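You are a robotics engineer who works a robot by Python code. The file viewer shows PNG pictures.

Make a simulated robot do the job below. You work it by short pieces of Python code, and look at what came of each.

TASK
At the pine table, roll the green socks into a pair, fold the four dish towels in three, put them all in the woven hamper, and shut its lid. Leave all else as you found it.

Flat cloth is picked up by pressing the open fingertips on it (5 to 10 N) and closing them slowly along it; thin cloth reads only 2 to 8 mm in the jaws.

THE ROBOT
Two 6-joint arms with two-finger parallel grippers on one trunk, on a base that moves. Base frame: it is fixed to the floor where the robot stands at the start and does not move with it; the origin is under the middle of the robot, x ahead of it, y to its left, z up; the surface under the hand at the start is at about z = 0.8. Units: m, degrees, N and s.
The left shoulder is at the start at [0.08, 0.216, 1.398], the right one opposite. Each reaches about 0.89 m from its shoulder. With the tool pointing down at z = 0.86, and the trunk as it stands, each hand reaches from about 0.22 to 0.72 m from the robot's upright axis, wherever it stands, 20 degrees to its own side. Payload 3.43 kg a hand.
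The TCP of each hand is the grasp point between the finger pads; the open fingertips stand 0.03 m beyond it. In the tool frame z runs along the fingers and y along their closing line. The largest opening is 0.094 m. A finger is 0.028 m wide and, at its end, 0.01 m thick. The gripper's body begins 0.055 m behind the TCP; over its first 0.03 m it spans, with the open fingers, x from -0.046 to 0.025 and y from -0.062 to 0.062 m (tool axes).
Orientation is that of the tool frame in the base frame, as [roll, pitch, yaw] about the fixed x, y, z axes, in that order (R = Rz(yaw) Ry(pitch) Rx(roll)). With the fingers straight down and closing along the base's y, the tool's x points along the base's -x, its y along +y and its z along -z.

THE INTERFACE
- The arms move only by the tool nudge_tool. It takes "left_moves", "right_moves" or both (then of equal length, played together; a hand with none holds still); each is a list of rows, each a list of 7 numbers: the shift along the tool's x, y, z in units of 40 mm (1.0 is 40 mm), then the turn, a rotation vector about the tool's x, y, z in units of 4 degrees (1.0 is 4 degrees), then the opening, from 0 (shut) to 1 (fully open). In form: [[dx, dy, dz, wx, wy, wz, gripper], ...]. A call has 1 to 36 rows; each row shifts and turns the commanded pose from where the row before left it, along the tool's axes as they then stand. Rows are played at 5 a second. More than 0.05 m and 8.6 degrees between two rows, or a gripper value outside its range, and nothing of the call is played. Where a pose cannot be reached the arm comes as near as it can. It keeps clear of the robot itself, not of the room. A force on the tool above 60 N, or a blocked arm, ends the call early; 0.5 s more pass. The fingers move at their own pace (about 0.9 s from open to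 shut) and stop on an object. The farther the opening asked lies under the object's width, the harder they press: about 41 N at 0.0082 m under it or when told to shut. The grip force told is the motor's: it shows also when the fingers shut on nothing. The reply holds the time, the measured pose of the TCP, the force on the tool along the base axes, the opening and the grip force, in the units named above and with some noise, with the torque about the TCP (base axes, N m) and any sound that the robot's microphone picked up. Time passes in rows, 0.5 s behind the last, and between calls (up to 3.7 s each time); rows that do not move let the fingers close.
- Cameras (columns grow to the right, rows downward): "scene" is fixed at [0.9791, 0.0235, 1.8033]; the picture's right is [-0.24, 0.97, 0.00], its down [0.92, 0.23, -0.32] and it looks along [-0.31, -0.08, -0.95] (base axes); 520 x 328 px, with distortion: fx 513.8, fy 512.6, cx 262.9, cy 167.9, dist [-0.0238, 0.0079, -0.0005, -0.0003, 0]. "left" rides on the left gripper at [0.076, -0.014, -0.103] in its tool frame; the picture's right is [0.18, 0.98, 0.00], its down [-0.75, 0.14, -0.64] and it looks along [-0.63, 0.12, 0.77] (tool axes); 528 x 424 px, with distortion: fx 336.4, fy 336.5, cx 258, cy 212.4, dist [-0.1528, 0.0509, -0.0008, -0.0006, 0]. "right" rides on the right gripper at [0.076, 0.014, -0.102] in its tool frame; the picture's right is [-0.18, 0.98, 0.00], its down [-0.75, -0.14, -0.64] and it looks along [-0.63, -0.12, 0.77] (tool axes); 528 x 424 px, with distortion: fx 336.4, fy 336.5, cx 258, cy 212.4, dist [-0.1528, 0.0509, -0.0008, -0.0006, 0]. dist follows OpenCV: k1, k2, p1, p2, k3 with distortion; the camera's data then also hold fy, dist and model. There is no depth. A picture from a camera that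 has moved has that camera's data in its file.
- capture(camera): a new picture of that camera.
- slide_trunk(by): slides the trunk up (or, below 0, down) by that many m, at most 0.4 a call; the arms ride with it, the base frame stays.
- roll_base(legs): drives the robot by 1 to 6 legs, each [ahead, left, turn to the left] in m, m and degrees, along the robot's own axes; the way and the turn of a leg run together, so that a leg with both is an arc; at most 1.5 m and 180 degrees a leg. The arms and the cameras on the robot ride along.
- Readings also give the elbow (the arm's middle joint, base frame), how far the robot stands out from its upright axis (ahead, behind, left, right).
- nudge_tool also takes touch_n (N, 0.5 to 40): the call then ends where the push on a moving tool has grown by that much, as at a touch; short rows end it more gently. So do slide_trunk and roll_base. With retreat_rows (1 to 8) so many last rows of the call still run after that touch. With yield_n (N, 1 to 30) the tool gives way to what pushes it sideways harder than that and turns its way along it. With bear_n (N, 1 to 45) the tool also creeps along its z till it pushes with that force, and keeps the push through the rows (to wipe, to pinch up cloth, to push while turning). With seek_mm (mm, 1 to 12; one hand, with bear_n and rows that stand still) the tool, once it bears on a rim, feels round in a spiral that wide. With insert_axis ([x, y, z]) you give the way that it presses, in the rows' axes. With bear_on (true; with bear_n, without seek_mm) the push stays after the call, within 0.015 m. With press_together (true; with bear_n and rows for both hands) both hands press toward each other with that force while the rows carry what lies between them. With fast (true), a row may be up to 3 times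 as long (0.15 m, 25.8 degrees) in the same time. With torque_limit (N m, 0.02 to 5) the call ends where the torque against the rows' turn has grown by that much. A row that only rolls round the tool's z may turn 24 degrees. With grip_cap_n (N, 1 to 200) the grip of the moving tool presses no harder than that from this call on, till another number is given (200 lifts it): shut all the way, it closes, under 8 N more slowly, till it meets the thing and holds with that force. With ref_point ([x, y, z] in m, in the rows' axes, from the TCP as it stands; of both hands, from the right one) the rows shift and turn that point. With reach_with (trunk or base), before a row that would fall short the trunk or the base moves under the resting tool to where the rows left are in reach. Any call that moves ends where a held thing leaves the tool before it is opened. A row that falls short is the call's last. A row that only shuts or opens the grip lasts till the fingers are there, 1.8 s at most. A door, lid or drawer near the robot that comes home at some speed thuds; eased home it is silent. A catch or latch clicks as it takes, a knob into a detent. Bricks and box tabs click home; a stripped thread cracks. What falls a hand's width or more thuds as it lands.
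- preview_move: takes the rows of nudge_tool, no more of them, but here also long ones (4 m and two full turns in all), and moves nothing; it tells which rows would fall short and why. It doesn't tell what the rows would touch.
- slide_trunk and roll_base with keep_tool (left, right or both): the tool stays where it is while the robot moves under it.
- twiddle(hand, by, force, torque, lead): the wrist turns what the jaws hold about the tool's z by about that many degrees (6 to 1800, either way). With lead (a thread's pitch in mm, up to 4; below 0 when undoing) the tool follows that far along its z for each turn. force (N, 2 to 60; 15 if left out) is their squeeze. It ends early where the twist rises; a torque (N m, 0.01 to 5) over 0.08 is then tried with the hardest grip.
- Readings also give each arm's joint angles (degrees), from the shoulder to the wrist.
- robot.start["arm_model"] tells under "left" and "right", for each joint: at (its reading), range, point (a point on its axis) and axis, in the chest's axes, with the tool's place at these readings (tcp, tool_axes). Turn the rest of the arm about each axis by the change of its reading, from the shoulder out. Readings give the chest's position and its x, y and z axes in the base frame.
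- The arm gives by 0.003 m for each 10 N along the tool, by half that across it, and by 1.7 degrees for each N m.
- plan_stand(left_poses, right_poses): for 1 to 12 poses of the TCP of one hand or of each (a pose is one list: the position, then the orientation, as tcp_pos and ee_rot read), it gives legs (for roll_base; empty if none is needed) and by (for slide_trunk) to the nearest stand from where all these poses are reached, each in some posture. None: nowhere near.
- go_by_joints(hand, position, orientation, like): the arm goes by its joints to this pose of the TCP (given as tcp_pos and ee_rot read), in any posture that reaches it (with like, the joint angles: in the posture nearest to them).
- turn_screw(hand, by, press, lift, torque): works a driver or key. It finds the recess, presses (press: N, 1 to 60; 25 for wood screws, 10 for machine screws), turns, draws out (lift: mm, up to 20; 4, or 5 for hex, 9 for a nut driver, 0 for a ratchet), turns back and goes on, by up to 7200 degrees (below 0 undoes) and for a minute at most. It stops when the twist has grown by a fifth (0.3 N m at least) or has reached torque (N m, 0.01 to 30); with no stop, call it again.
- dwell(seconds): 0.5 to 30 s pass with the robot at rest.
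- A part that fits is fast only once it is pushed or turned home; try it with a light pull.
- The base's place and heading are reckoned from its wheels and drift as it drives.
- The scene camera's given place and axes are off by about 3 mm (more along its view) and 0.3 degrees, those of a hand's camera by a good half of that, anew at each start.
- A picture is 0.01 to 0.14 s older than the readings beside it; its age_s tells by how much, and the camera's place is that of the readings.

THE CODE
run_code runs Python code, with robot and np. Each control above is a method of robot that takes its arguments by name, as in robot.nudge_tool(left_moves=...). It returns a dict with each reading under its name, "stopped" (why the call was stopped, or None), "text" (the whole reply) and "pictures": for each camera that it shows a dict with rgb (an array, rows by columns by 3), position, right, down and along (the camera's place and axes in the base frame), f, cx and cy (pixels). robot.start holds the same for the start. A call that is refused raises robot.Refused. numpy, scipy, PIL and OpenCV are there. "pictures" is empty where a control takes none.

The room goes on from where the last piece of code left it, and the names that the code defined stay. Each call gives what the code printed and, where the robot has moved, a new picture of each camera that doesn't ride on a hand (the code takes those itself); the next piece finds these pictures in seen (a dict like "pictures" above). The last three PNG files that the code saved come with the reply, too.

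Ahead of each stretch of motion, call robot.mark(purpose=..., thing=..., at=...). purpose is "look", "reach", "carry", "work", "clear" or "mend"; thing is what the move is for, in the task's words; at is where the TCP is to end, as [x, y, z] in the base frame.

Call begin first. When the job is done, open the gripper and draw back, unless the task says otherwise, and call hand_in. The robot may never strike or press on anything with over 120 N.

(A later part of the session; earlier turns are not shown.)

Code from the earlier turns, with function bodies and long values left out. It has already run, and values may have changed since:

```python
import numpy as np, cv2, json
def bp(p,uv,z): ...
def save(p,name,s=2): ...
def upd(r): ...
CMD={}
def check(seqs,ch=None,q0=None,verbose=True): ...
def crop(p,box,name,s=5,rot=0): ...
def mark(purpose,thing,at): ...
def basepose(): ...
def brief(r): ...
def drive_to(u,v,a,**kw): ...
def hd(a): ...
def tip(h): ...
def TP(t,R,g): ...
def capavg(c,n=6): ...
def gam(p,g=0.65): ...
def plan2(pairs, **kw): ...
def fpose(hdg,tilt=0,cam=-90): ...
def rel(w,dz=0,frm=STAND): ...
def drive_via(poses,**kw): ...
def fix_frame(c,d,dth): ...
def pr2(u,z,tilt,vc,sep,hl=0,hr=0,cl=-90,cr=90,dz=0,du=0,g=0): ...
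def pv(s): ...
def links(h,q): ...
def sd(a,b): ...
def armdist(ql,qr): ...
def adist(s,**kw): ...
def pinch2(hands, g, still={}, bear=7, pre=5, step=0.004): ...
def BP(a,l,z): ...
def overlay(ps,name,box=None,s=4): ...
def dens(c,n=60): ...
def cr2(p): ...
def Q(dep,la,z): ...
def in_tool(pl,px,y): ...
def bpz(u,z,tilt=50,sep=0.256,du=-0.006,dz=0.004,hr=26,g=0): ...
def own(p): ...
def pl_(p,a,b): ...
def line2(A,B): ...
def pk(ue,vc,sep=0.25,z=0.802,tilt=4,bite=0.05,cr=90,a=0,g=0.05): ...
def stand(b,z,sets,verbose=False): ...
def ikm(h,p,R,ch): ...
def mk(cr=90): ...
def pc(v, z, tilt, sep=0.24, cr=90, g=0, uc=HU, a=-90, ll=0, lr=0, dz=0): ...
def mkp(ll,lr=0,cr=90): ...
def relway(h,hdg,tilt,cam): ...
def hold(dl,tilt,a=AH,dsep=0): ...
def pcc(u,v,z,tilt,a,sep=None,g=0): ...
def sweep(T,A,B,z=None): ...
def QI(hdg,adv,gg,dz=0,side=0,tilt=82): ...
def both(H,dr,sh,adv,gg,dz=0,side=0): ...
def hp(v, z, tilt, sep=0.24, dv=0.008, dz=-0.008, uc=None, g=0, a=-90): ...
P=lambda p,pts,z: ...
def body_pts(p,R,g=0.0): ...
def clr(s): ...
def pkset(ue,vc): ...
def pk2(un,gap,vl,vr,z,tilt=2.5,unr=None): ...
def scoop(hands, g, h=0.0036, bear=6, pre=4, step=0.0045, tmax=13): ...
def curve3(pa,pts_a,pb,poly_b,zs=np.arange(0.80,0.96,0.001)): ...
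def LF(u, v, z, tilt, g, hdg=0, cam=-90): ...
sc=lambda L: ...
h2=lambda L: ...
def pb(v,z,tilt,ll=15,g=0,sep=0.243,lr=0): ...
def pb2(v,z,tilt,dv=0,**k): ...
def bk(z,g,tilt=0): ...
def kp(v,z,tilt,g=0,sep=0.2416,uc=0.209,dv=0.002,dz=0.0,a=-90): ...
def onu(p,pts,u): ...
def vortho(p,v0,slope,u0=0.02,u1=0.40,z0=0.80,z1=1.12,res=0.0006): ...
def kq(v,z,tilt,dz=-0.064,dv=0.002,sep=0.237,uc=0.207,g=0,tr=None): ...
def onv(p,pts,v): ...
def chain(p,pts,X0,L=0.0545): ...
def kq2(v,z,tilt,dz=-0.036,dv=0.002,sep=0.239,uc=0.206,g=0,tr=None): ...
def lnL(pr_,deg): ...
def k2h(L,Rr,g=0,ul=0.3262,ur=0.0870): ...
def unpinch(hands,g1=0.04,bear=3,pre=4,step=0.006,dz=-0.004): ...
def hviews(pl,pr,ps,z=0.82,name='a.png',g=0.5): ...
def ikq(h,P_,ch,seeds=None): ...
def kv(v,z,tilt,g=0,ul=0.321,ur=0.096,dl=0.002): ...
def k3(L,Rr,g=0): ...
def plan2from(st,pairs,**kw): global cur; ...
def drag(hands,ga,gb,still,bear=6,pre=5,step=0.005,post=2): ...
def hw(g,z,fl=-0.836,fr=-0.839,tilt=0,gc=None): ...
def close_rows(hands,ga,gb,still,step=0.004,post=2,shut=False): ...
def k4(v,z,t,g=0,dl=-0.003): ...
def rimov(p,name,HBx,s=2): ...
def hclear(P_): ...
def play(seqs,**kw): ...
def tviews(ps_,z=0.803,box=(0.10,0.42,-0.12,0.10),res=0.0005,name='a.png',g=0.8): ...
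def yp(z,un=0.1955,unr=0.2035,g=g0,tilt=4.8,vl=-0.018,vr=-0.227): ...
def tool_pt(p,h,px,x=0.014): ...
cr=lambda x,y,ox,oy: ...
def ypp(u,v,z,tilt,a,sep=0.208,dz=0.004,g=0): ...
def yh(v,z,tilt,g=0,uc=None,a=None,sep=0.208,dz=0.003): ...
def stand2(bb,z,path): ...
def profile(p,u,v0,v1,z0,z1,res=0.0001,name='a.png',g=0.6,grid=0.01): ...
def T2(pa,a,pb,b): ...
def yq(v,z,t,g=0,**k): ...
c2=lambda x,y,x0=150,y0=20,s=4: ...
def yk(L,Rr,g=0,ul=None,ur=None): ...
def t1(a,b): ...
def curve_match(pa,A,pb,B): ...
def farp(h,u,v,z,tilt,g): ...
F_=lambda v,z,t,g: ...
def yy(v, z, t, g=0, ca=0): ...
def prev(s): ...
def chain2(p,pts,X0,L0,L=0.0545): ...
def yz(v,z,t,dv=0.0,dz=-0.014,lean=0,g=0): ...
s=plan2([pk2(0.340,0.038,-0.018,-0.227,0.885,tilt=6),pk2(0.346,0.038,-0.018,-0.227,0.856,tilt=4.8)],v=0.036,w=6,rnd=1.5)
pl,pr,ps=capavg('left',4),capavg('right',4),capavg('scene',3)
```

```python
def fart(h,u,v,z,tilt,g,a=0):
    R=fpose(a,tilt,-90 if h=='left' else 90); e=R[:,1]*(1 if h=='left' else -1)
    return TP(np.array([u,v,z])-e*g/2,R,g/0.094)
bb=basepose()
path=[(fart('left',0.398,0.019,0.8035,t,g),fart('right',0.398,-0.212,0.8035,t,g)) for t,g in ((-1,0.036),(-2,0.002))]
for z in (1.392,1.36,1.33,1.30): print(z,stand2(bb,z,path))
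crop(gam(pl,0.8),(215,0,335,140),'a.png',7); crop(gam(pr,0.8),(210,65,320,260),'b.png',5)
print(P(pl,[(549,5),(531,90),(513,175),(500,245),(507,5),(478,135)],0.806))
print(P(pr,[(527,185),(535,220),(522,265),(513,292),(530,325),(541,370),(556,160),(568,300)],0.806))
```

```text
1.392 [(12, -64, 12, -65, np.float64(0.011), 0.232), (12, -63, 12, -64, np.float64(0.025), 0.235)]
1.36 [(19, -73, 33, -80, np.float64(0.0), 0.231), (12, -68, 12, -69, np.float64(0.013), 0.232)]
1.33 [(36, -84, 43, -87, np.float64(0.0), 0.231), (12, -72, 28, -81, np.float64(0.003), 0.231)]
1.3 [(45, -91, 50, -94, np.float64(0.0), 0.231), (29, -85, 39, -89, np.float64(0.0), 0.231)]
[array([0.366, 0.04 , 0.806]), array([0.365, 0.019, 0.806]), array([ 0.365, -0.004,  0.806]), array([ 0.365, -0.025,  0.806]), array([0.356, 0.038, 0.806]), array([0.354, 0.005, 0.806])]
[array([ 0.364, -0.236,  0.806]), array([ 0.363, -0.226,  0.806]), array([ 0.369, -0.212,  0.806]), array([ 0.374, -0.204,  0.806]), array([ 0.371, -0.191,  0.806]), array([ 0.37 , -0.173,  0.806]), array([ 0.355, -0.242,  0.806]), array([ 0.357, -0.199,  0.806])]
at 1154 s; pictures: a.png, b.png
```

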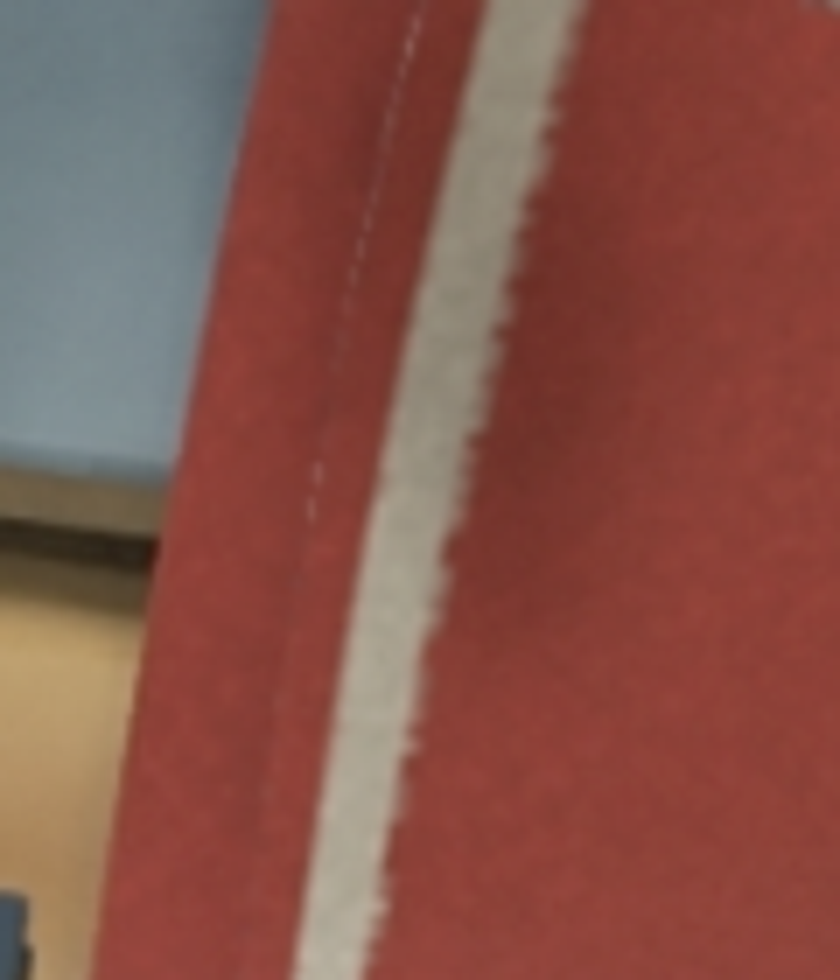

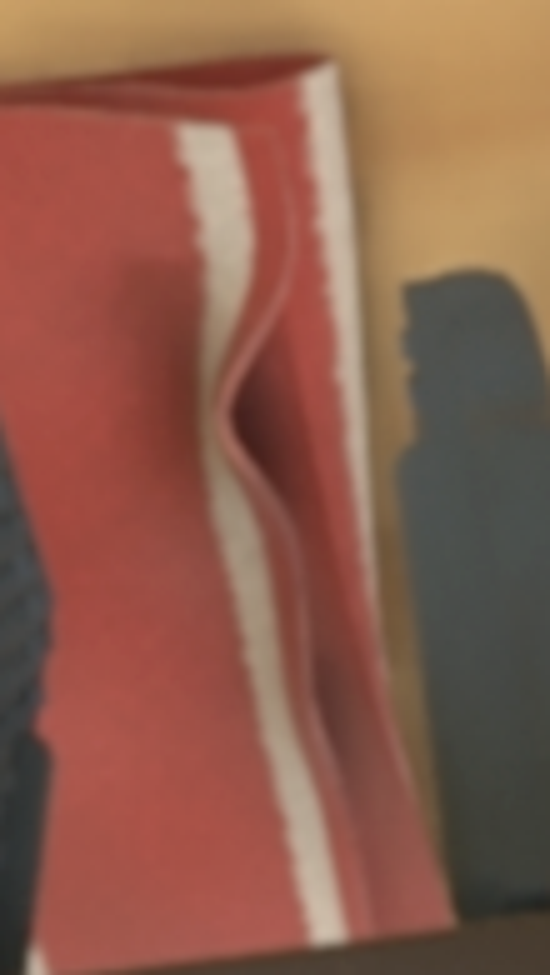

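```python
r=upd(robot.slide_trunk(by=-0.085,keep_tool='both')); CMD.clear(); brief(r)
VL,VR=0.018,-0.209
s=plan2([(fart('left',0.394,VL,0.83,1,0.034),fart('right',0.392,VR,0.83,1,0.030)),(fart('left',0.3945,VL,0.811,0,0.034),fart('right',0.392,VR,0.811,0,0.030))],v=0.012,w=3,rnd=1)
o=check(s); print(prev(s)); r=play(s)
pl,pr=capavg('left',4),capavg('right',4)
crop(gam(pl,0.8),(130,20,400,270),'a.png',4); crop(gam(pr,0.8),(130,20,400,270),'b.png',4)
```

```text
t 1155.9 stopped: None
  left [ 0.3618 -0.0175  0.8871] z [ 0.08 -0.   -1.  ] y [1.   0.   0.08] F [1.7 0.2 0.5] gap 0.0365 gf 0.0 q [-9, 37, 0, 69, 0, -101, -87]
  right [ 0.3619 -0.2261  0.8872] z [ 0.09 -0.   -1.  ] y [-1.   -0.   -0.09] F [-0.6 -0.8 -1.4] gap 0.0362 gf 0.1 q [-14, 35, 0, 73, -2, -103, -70]
  base [-0.273 -0.212  6.4  ] chest z 1.3076
  | stops so far: 1
left 7 rows; worst err 0.0000 at 3 qmin [  -8.   38.    0.   48.   -0. -100.  -91.] qmax [ -5.  44.   0.  67.   0. -92. -88.] end [ -5.  44.   0.  48.  -0. -92. -91.]
right 7 rows; worst err 0.0000 at 4 qmin [ -15.   35.    0.   52.   -2. -102.  -70.] qmax [-14.  42.   0.  71.   0. -94. -69.] end [-15.  42.   0.  52.   0. -94. -69.]
every row is in reach
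t 1157.8 stopped: None
  left [0.3772 0.0185 0.8413] z [ 0.01 -0.   -1.  ] y [1.   0.   0.01] F [ 1.2 -2.8  2.1] gap 0.0333 gf 0.0 q [-5, 43, 0, 49, 0, -92, -91]
  right [ 0.3762 -0.2094  0.8407] z [ 0.  0. -1.] y [-1.  0.  0.] F [-0.7 -2.3  0.5] gap 0.0302 gf 0.0 q [-15, 41, 0, 53, 0, -94, -69]
  base [-0.273 -0.212  6.4  ] chest z 1.3076
  | stops so far: 1
at 1158 s; pictures: scene, a.png, b.png
```

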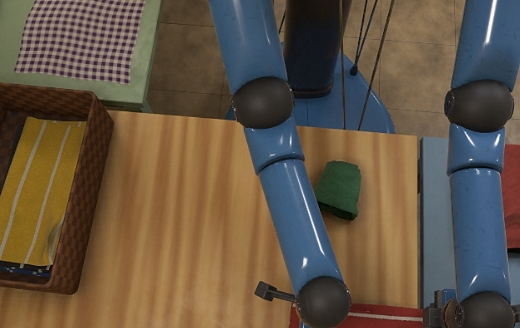

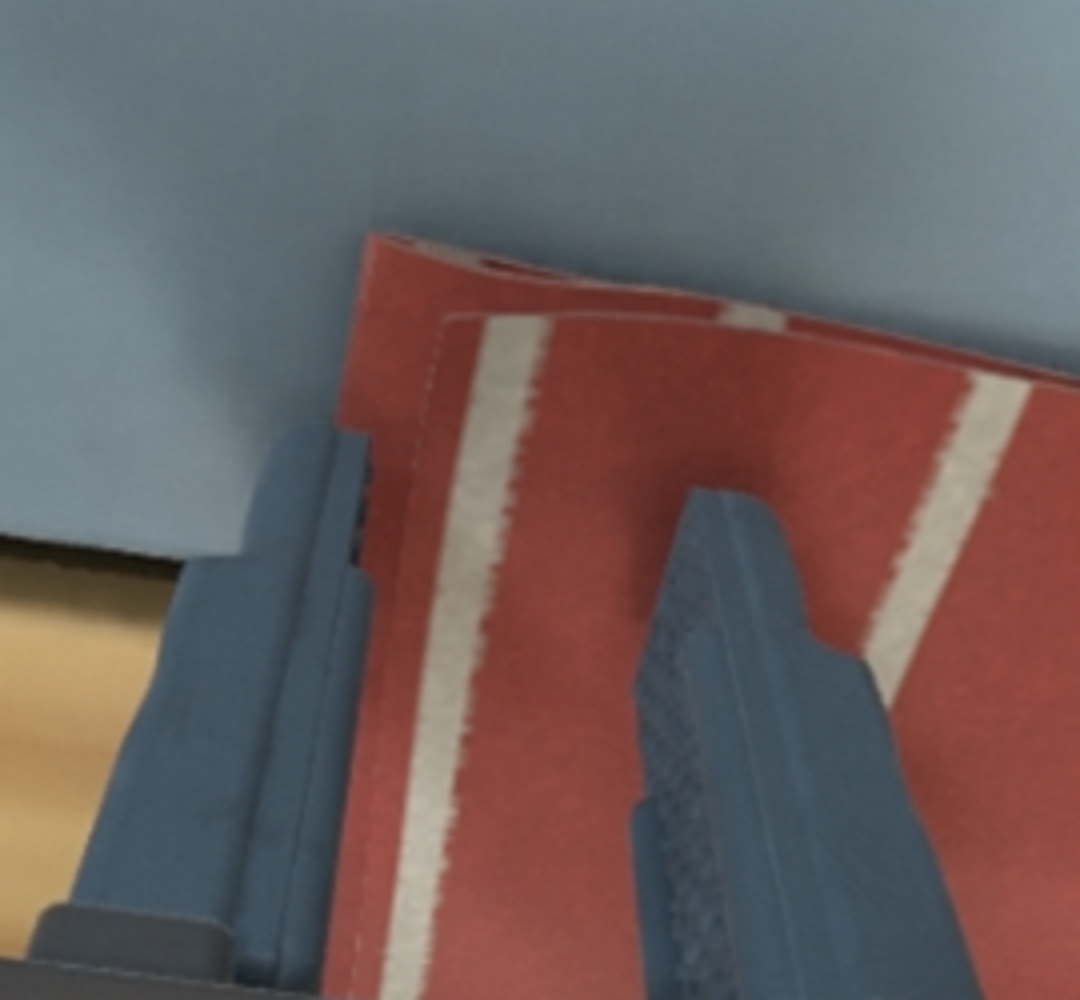

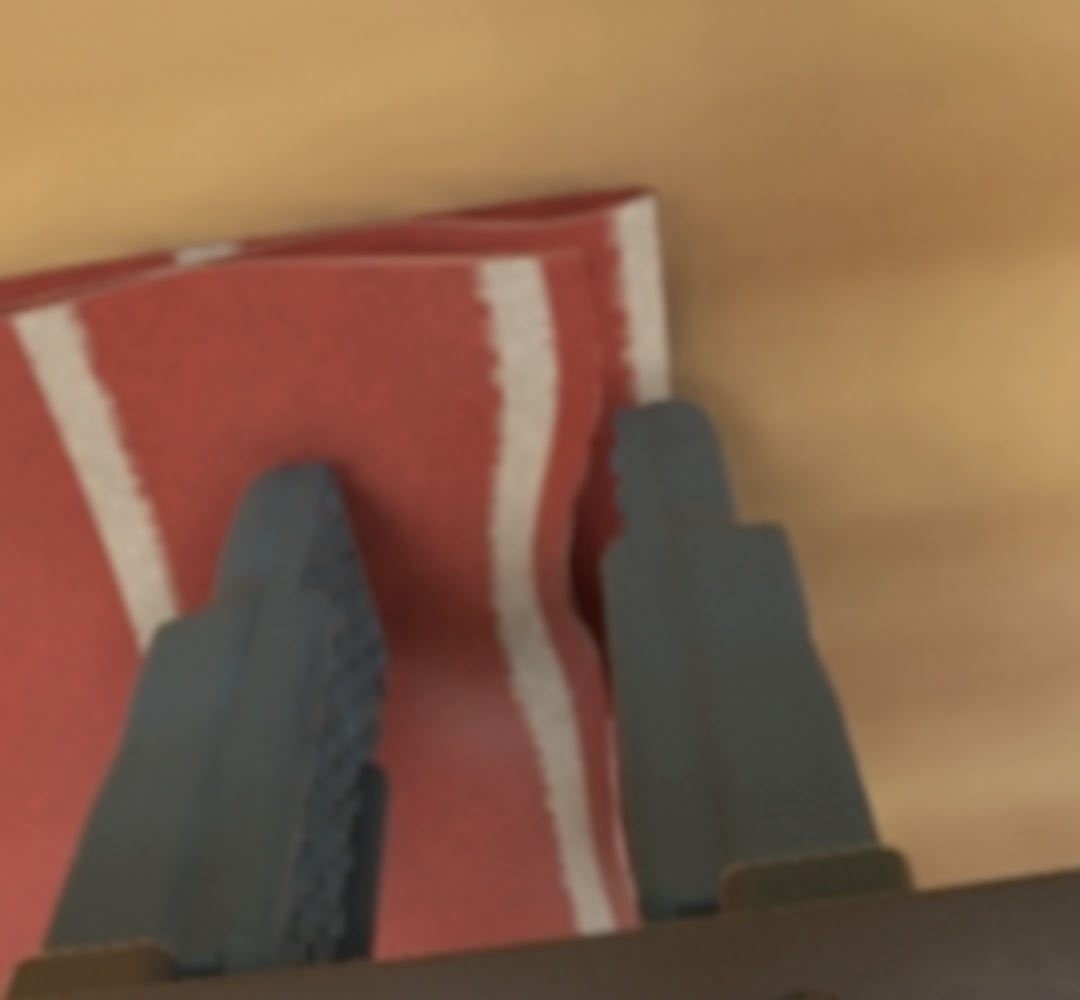

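```python
s=plan2([(fart('left',0.3965,VL,0.8055,-2.5,0.034),fart('right',0.392,VR,0.8055,-2.5,0.030)),(fart('left',0.3965,VL,0.803,-2.5,0.034),fart('right',0.392,VR,0.803,-2.5,0.030))],v=0.003,w=1.5,rnd=0.5)
s={h:v+[v[-1]]*2 for h,v in s.items()}
r=play(s); print(tip('left'),tip('right'))
pl,pr=capavg('left',4),capavg('right',4)
crop(gam(pl,0.8),(130,20,400,270),'a.png',4); crop(gam(pr,0.8),(130,20,400,270),'b.png',4)
```

```text
t 1159.1 stopped: None
  left [0.3809 0.0177 0.835 ] z [-0.04  0.   -1.  ] y [ 1.   -0.   -0.04] F [-1.5 -2.1  4.8] gap 0.0331 gf 0.0 q [-5, 48, 0, 40, 0, -90, -91]
  right [ 0.3787 -0.2092  0.8346] z [-0.05  0.01 -1.  ] y [-1.    0.    0.05] F [-1.4 -1.8  1.9] gap 0.0302 gf 0.0 q [-14, 45, 0, 46, 1, -92, -69]
  base [-0.273 -0.212  6.4  ] chest z 1.3078
  | stops so far: 1
[0.3797 0.0177 0.805 ] [ 0.3772 -0.209   0.8046]
at 1159 s; pictures: scene, a.png, b.png
```

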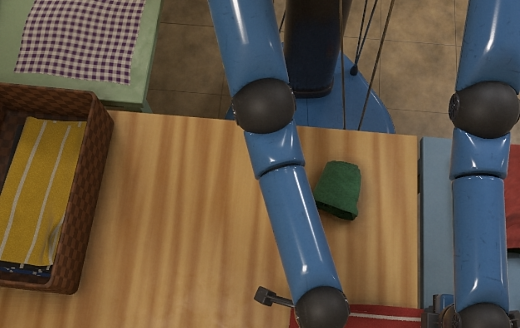

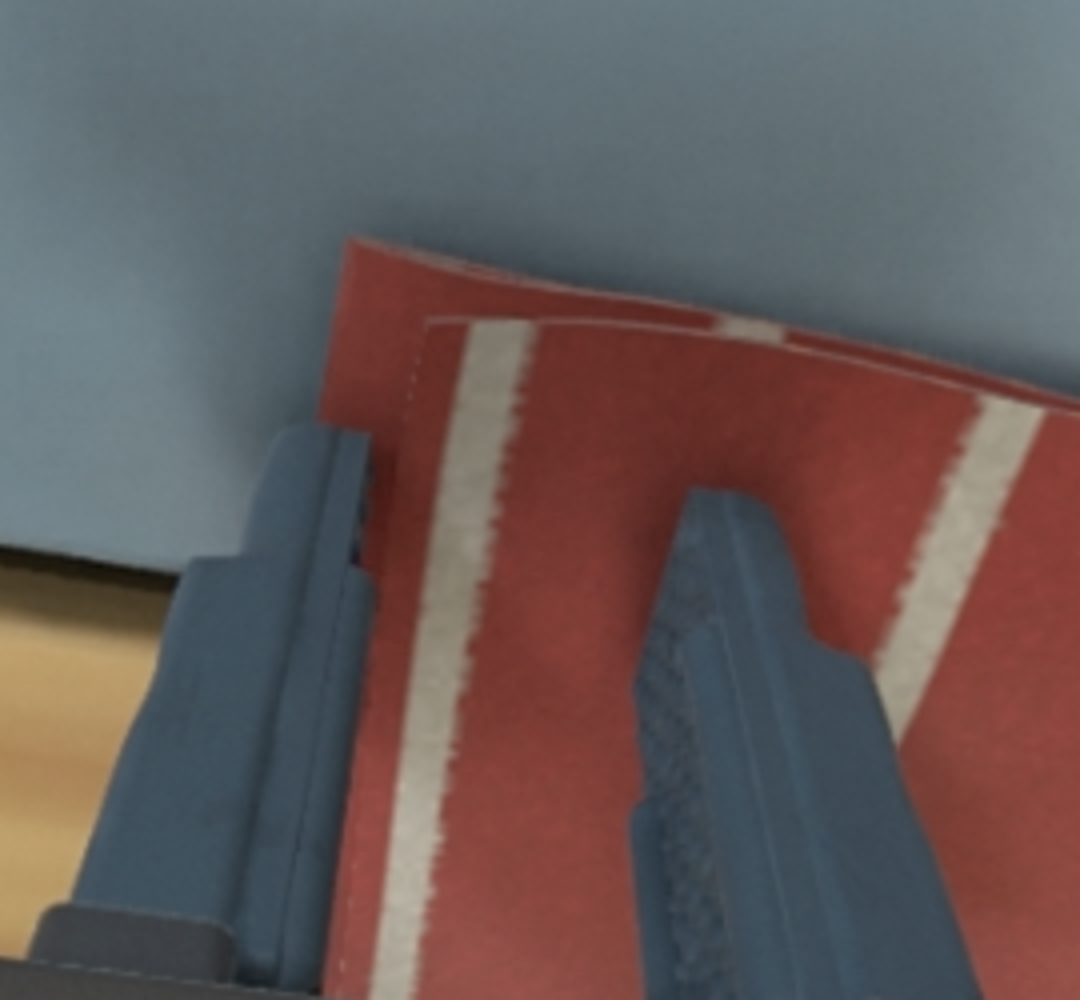

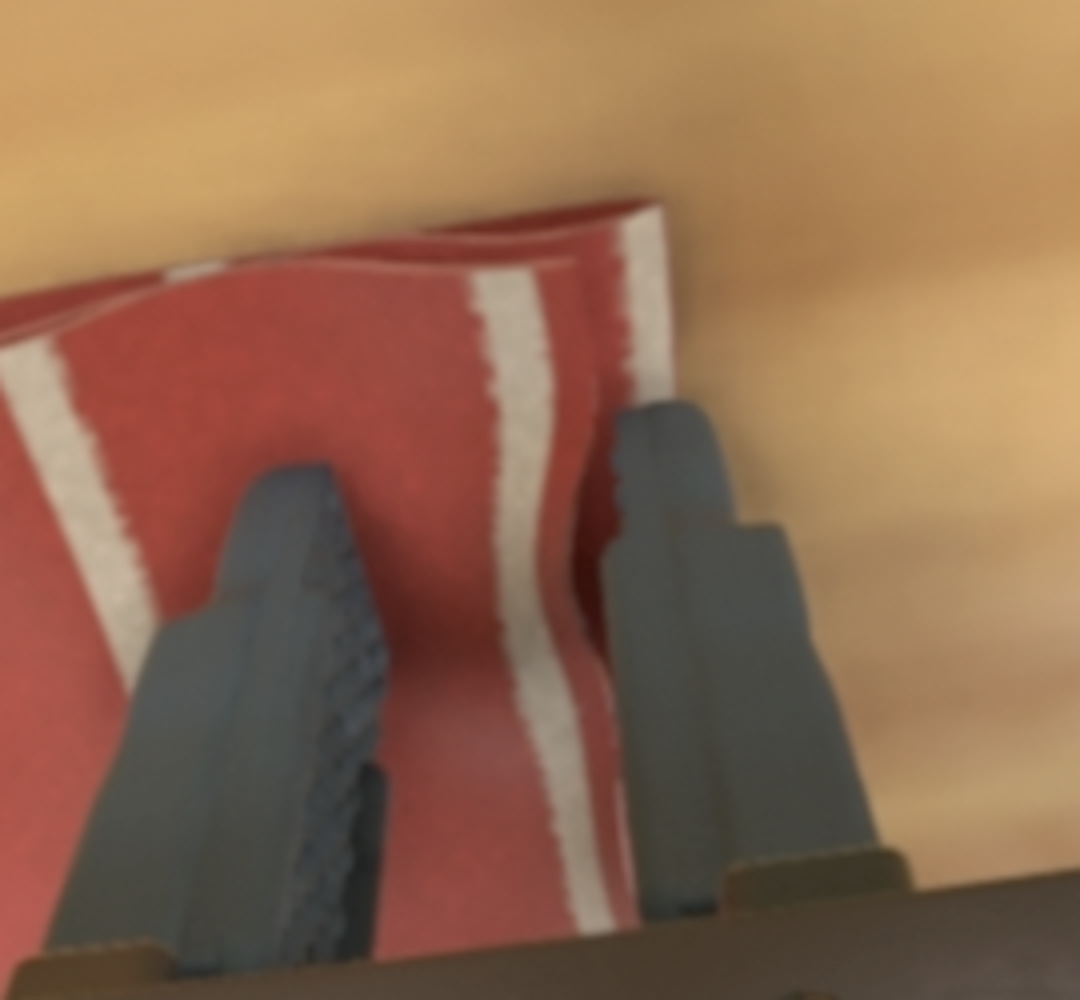

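```python
s={'left':[fart('left',0.3965,VL,0.8028,t,g) for t,g in ((-2.5,0.031),(-2.6,0.028),(-2.8,0.025),(-3,0.022),(-3,0.022))],
   'right':[fart('right',0.392,VR,0.8022,t,g) for t,g in ((-2.5,0.027),(-2.7,0.024),(-3,0.021),(-3.3,0.018),(-3.3,0.018))]}
mark('reach','red dish towel',s['left'][-1][0]); r=play(s); print(tip('left'),tip('right'))
pl,pr=capavg('left',4),capavg('right',4)
crop(gam(pl,0.8),(130,20,400,270),'a.png',4); crop(gam(pr,0.8),(130,20,400,270),'b.png',4)
```

```text
t 1160.3 stopped: None
  left [0.3871 0.0175 0.8347] z [-0.05  0.   -1.  ] y [ 1.    0.   -0.05] F [-1.5 -1.2  7.5] gap 0.0217 gf 1.6 q [-6, 51, 0, 32, 0, -87, -91]
  right [ 0.384  -0.2083  0.834 ] z [-0.05 -0.01 -1.  ] y [-1.    0.    0.05] F [-2.6 -2.1  3. ] gap 0.0177 gf 1.3 q [-14, 47, 0, 41, 1, -91, -69]
  base [-0.273 -0.212  6.4  ] chest z 1.3077
  | stops so far: 1
[0.3855 0.0176 0.8047] [ 0.3825 -0.2085  0.804 ]
at 1161 s; pictures: scene, a.png, b.png
```

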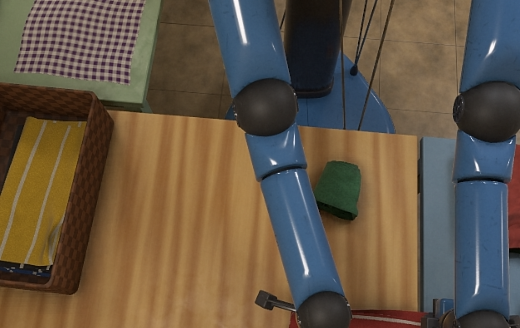

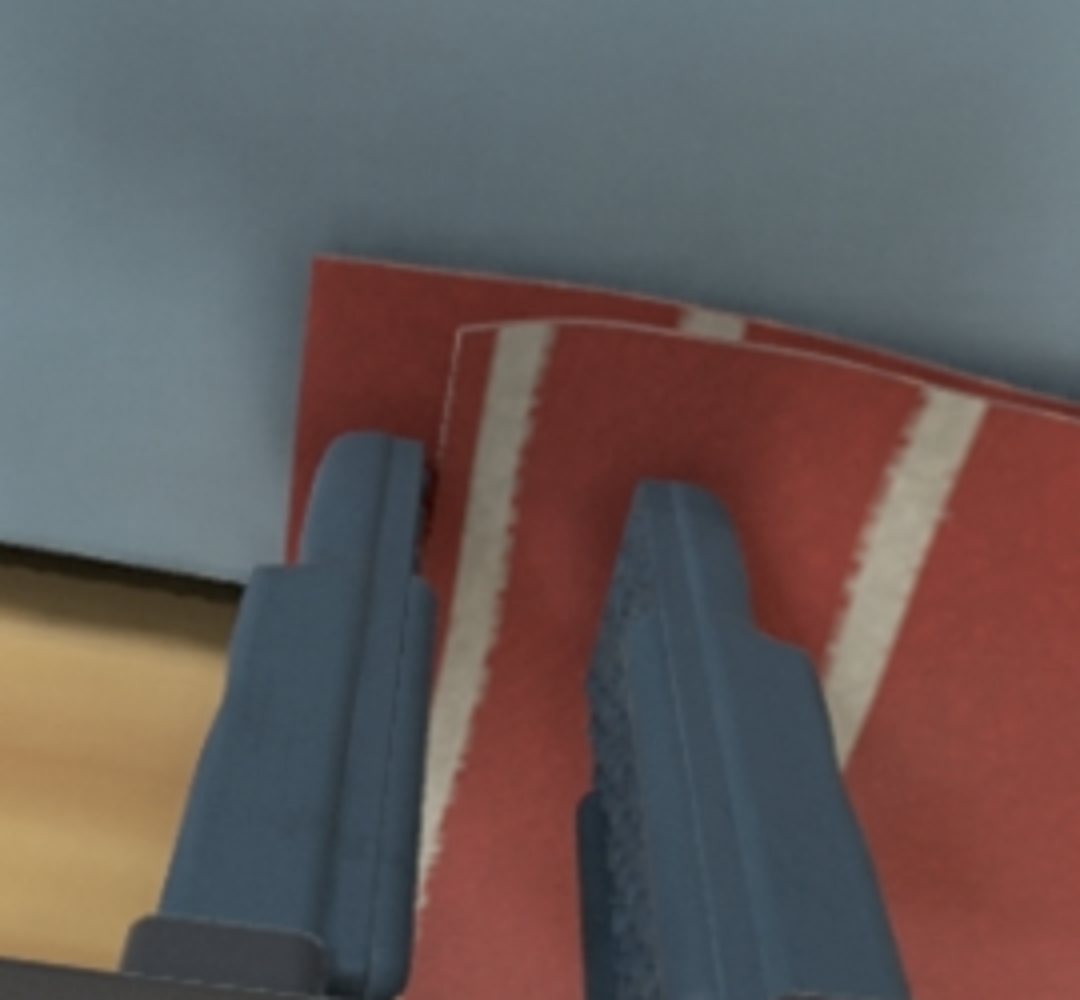

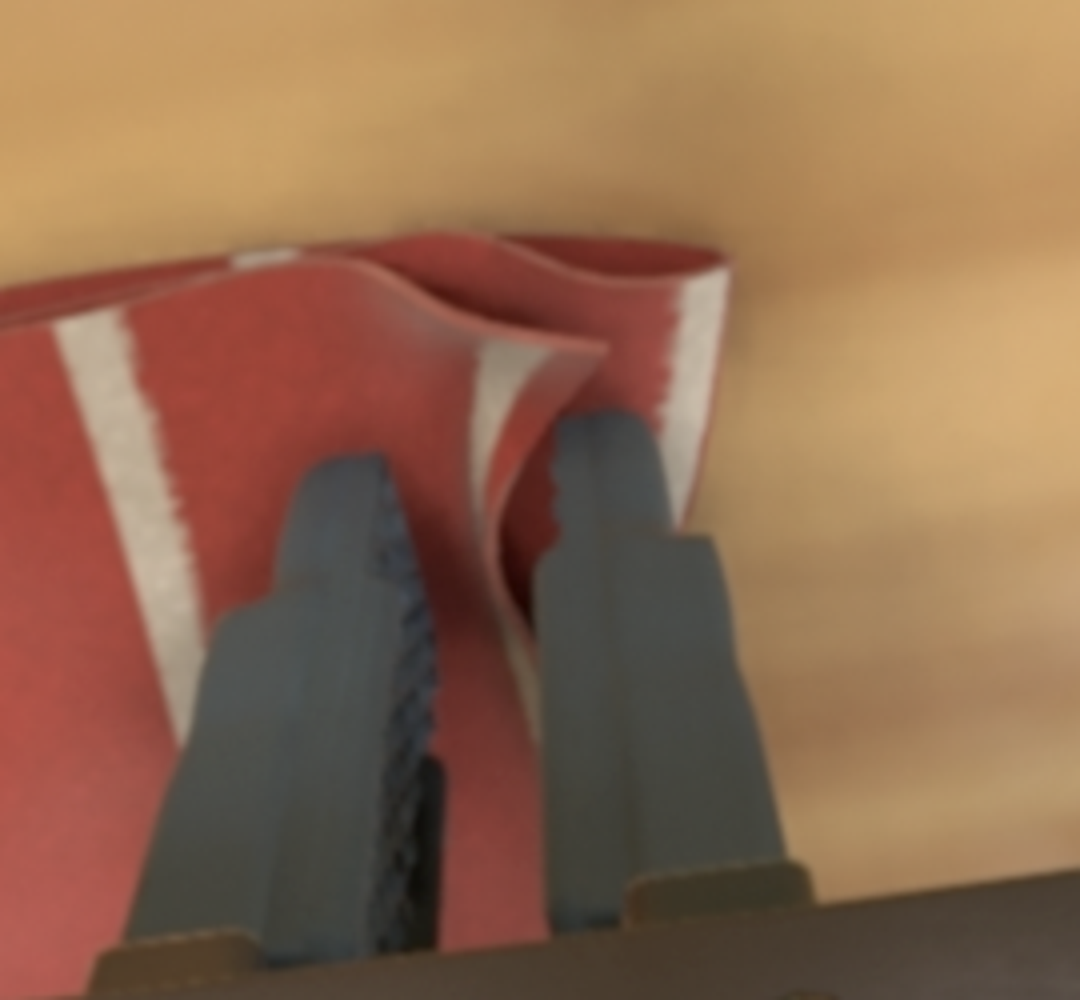

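```python
def shut(h,u,v,z,t,g):
    p,R,_=fart(h,u,v,z,t,g); return (p,R,0)
s={'left':[fart('left',0.3965,VL,0.8031,t,g) for t,g in ((-3,0.019),(-3,0.016),(-3,0.0125))]+[shut('left',0.396,VL,0.8038,-3,0.007)]+[shut('left',0.3955,VL,0.8045,-3,0.002)]*4,
   'right':[fart('right',0.392,VR,z,-3,g) for z,g in ((0.8026,0.015),(0.8032,0.012),(0.8045,0.012))]+[shut('right',0.391,VR,0.806,-3,0.007)]+[shut('right',0.39,VR,0.807,-3,0.002)]*4}
r=play(s); print(tip('left'),tip('right'))
pl,pr=capavg('left',4),capavg('right',4)
crop(gam(pl,0.8),(130,20,400,270),'a.png',4); crop(gam(pr,0.8),(130,20,400,270),'b.png',4)
```

```text
t 1162.2 stopped: None
  left [0.3965 0.0182 0.8344] z [-0.05 -0.   -1.  ] y [ 1.   -0.   -0.05] F [-1.  -1.3  7.7] gap 0.0023 gf 6.5 q [-5, 56, 0, 22, 0, -81, -91]
  right [ 0.3906 -0.2093  0.8348] z [-0.06  0.01 -1.  ] y [-1.   -0.    0.06] F [-1.1  0.5  0.6] gap 0.0029 gf 5.5 q [-14, 49, 0, 37, 1, -89, -70]
  base [-0.273 -0.212  6.4  ] chest z 1.3076
  | stops so far: 1
[0.395  0.0181 0.8044] [ 0.3889 -0.2092  0.8048]
at 1162 s; pictures: scene, a.png, b.png
```

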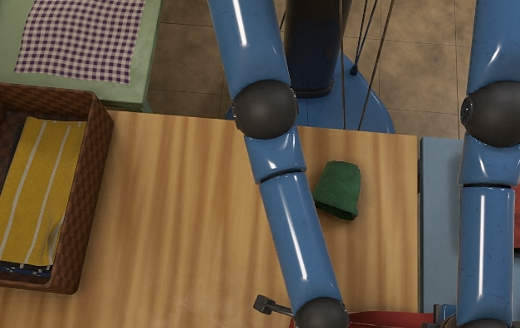

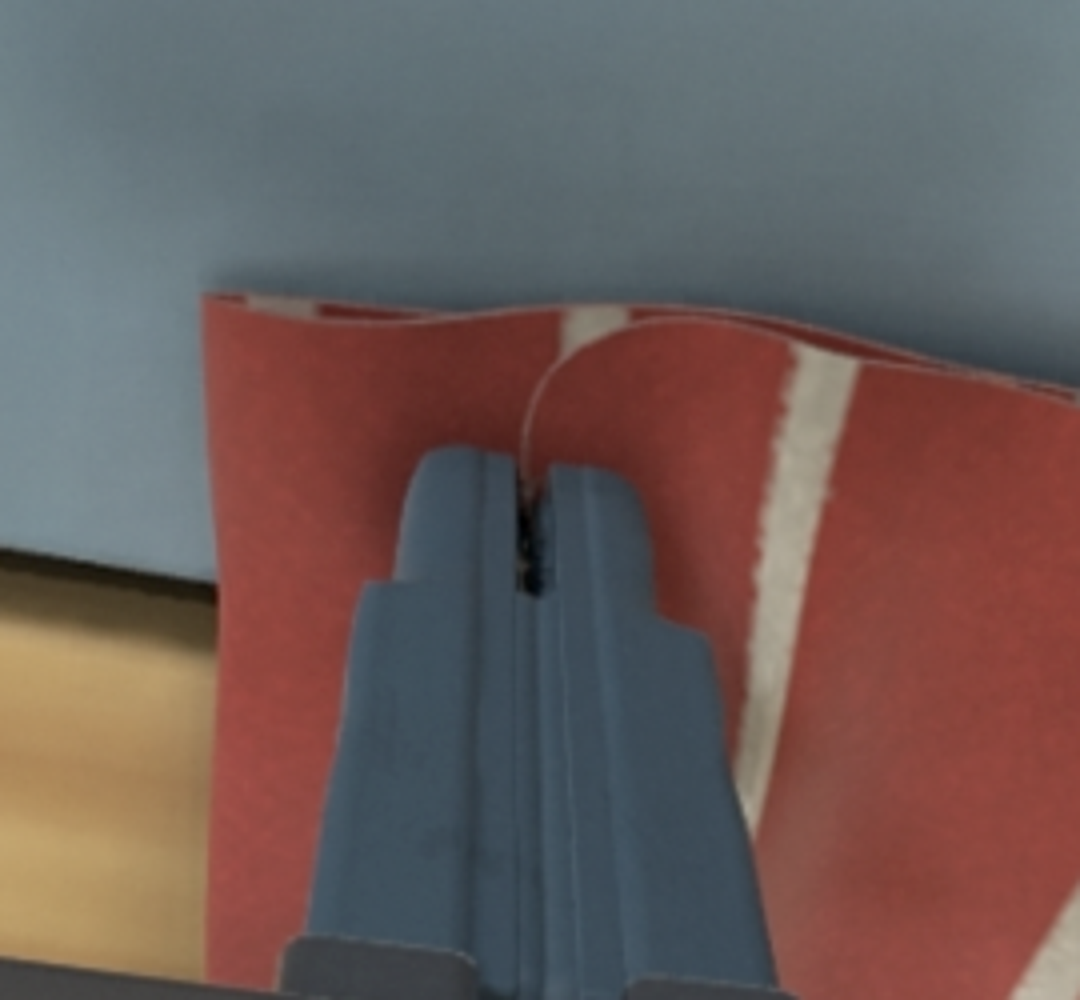

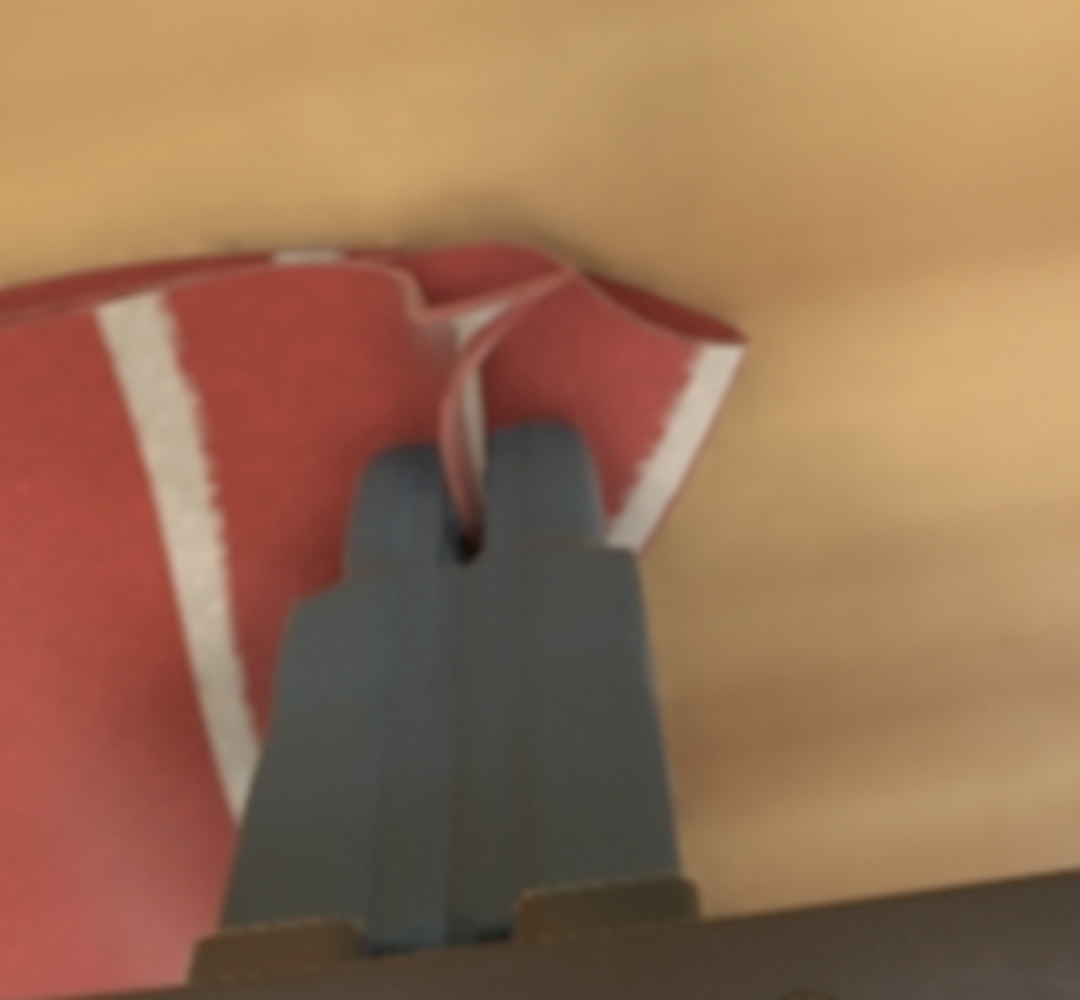

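```python
SEP=0.224
def rp(u,v,z,t,a=0,dz=0.0,sep=None): return ypp(u,v,z,t,a,sep=sep or SEP,dz=dz)
s=plan2([rp(0.392,-0.0955,0.825,3,sep=0.227),rp(0.392,-0.0955,0.875,12)],v=0.014,w=3,rnd=1)
o=check(s); mark('carry','red dish towel',s['left'][-1][0]); r=play(s)
pl,pr=capavg('left',3),capavg('right',3)
save(gam(pl,0.8),'l.png');save(gam(pr,0.8),'r.png')
```

```text
left 7 rows; worst err 0.0000 at 4 qmin [ -5.  37.   0.  31.   0. -96. -91.] qmax [ -5.  52.   0.  71.   0. -85. -91.] end [ -5.  37.   0.  71.   0. -96. -91.]
right 7 rows; worst err 0.0000 at 2 qmin [-16.  36.   0.  41.  -5. -97. -70.] qmax [-14.  47.   0.  72.   1. -90. -69.] end [-16.  36.   0.  72.  -5. -97. -69.]
t 1164.1 stopped: None
  left [0.3862 0.0167 0.9006] z [ 0.2   0.   -0.98] y [0.98 0.   0.2 ] F [ 1.4 -0.7 -1.6] gap 0.002 gf 5.3 q [-6, 37, 0, 70, 0, -96, -90]
  right [ 0.3866 -0.2071  0.9038] z [ 0.2  -0.   -0.98] y [-0.98 -0.01 -0.2 ] F [ 0.  -1.5 -1. ] gap 0.0029 gf 5.5 q [-16, 37, 0, 72, -5, -98, -69]
  base [-0.273 -0.212  6.4  ] chest z 1.3076
  | stops so far: 1
at 1164 s; pictures: scene, l.png, r.png
```

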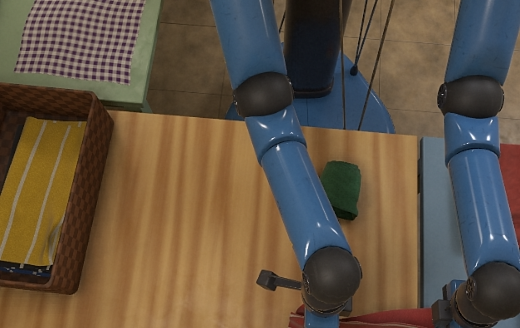

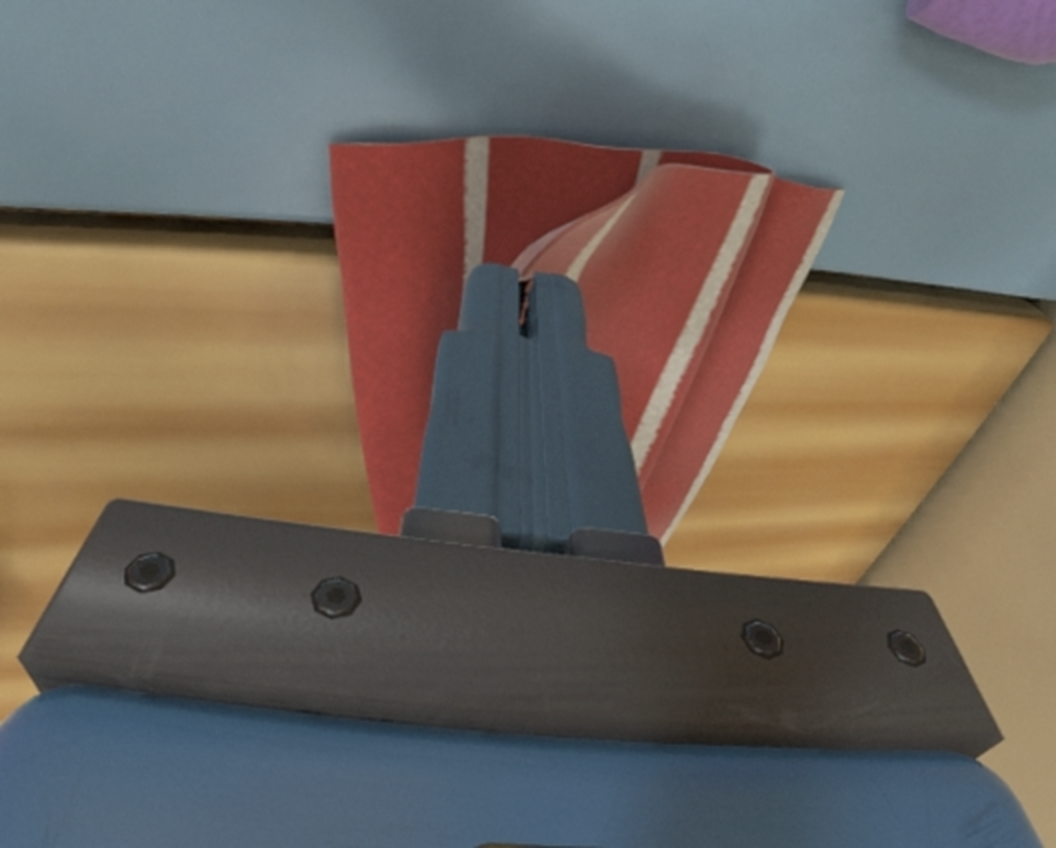

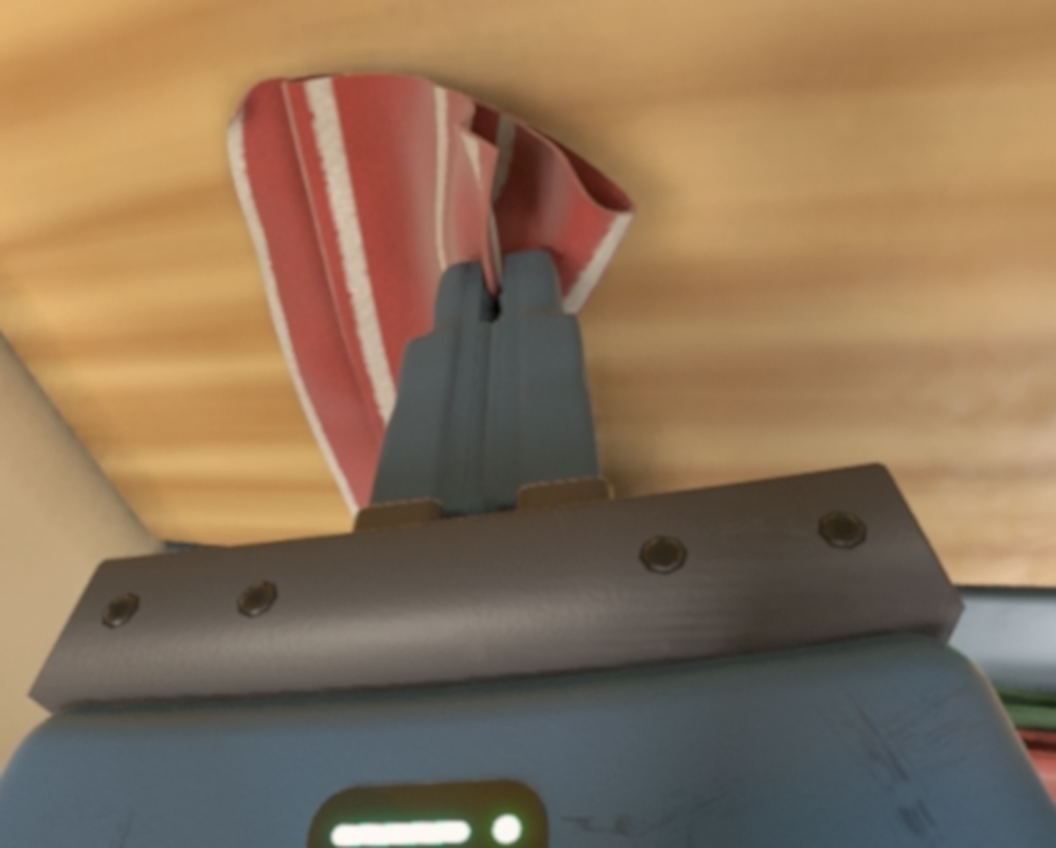

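```python
TL=lambda u,v,z,t,g=0: TP([u,v,z],fpose(0,t,-90),g/0.094)
TR=lambda u,v,z,t,g=0: TP([u,v,z],fpose(0,t,90),g/0.094)
s=plan2([(TL(0.392,0.0165,0.828,5),TR(0.389,-0.2085,0.8095,1))],v=0.014,w=3,rnd=1)
s['left']+= [s['left'][-1]]*4; s['right']+=[TR(0.388,-0.2085,0.8095,1,0.016)]*2+[TR(0.388,-0.2085,0.812,1,0.016)]*2
mark('mend','red dish towel',s['right'][-1][0]); r=play(s)
pl,pr=capavg('left',3),capavg('right',3)
crop(gam(pl,0.8),(130,20,400,270),'a.png',4); crop(gam(pr,0.8),(130,20,400,270),'b.png',4)
```

```text
t 1166.5 stopped: None
  left [0.3893 0.0163 0.8583] z [ 0.09 -0.   -1.  ] y [1.   0.   0.09] F [-0.3 -2.   1.9] gap 0.002 gf 4.9 q [-5, 42, 0, 55, 0, -92, -90]
  right [ 0.3873 -0.2086  0.8417] z [ 0.02  0.   -1.  ] y [-1.   -0.   -0.02] F [-0.7 -2.6 -1. ] gap 0.0159 gf 0.0 q [-15, 43, 0, 49, 0, -92, -69]
  base [-0.273 -0.212  6.4  ] chest z 1.3076
  | stops so far: 1
at 1167 s; pictures: scene, a.png, b.png
```

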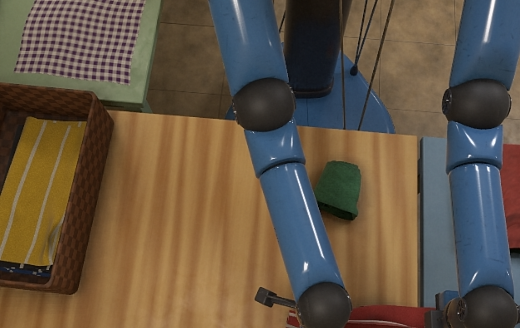

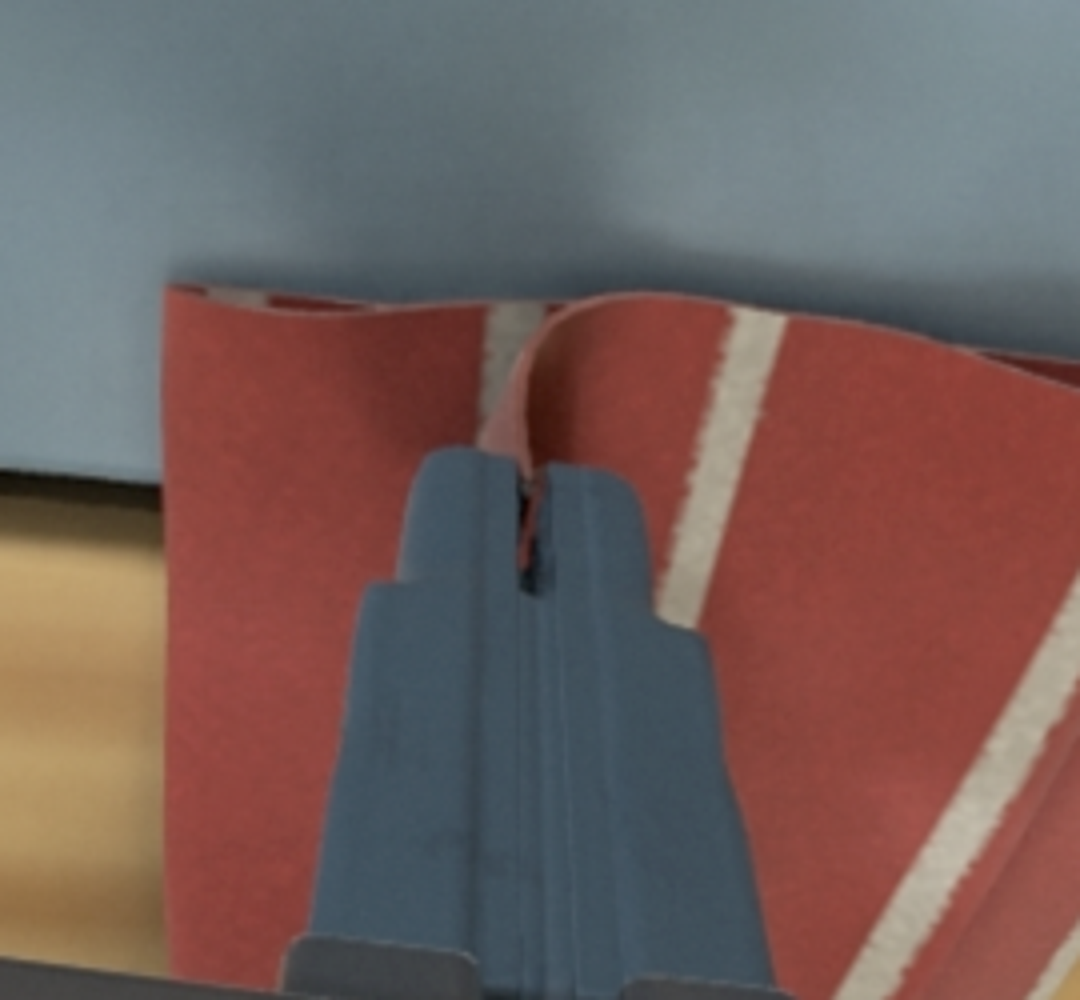

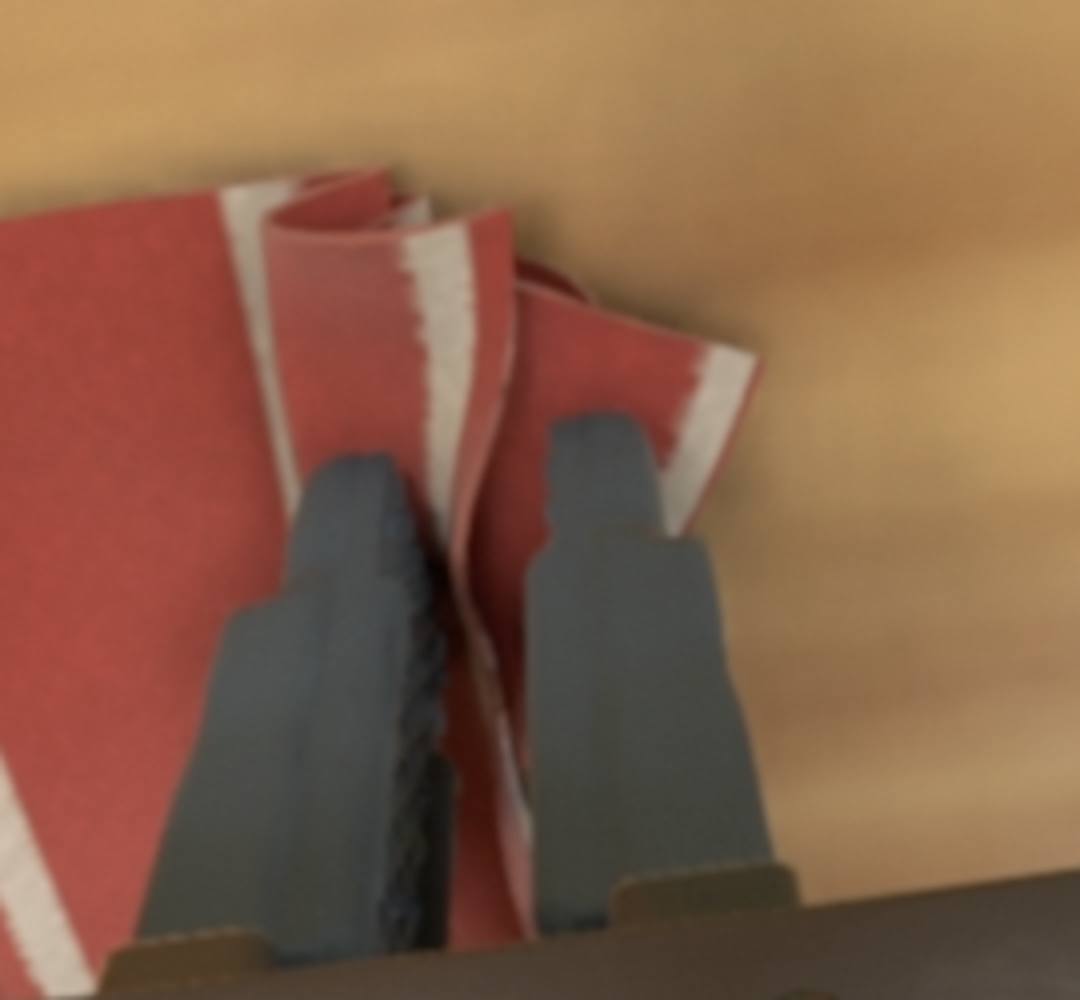

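```python
s={'right':[TR(0.388,-0.2085,0.8155,2,0.016),TR(0.388,-0.2085,0.8185,3,0.016),TR(0.388,-0.2085,0.8185,3,0.016)]}
r=play(s,quiet=True); pr=capavg('right',3); crop(gam(pr,0.7),(130,20,400,270),'a.png',4)
```

```text
at 1167 s; pictures: scene, a.png
```

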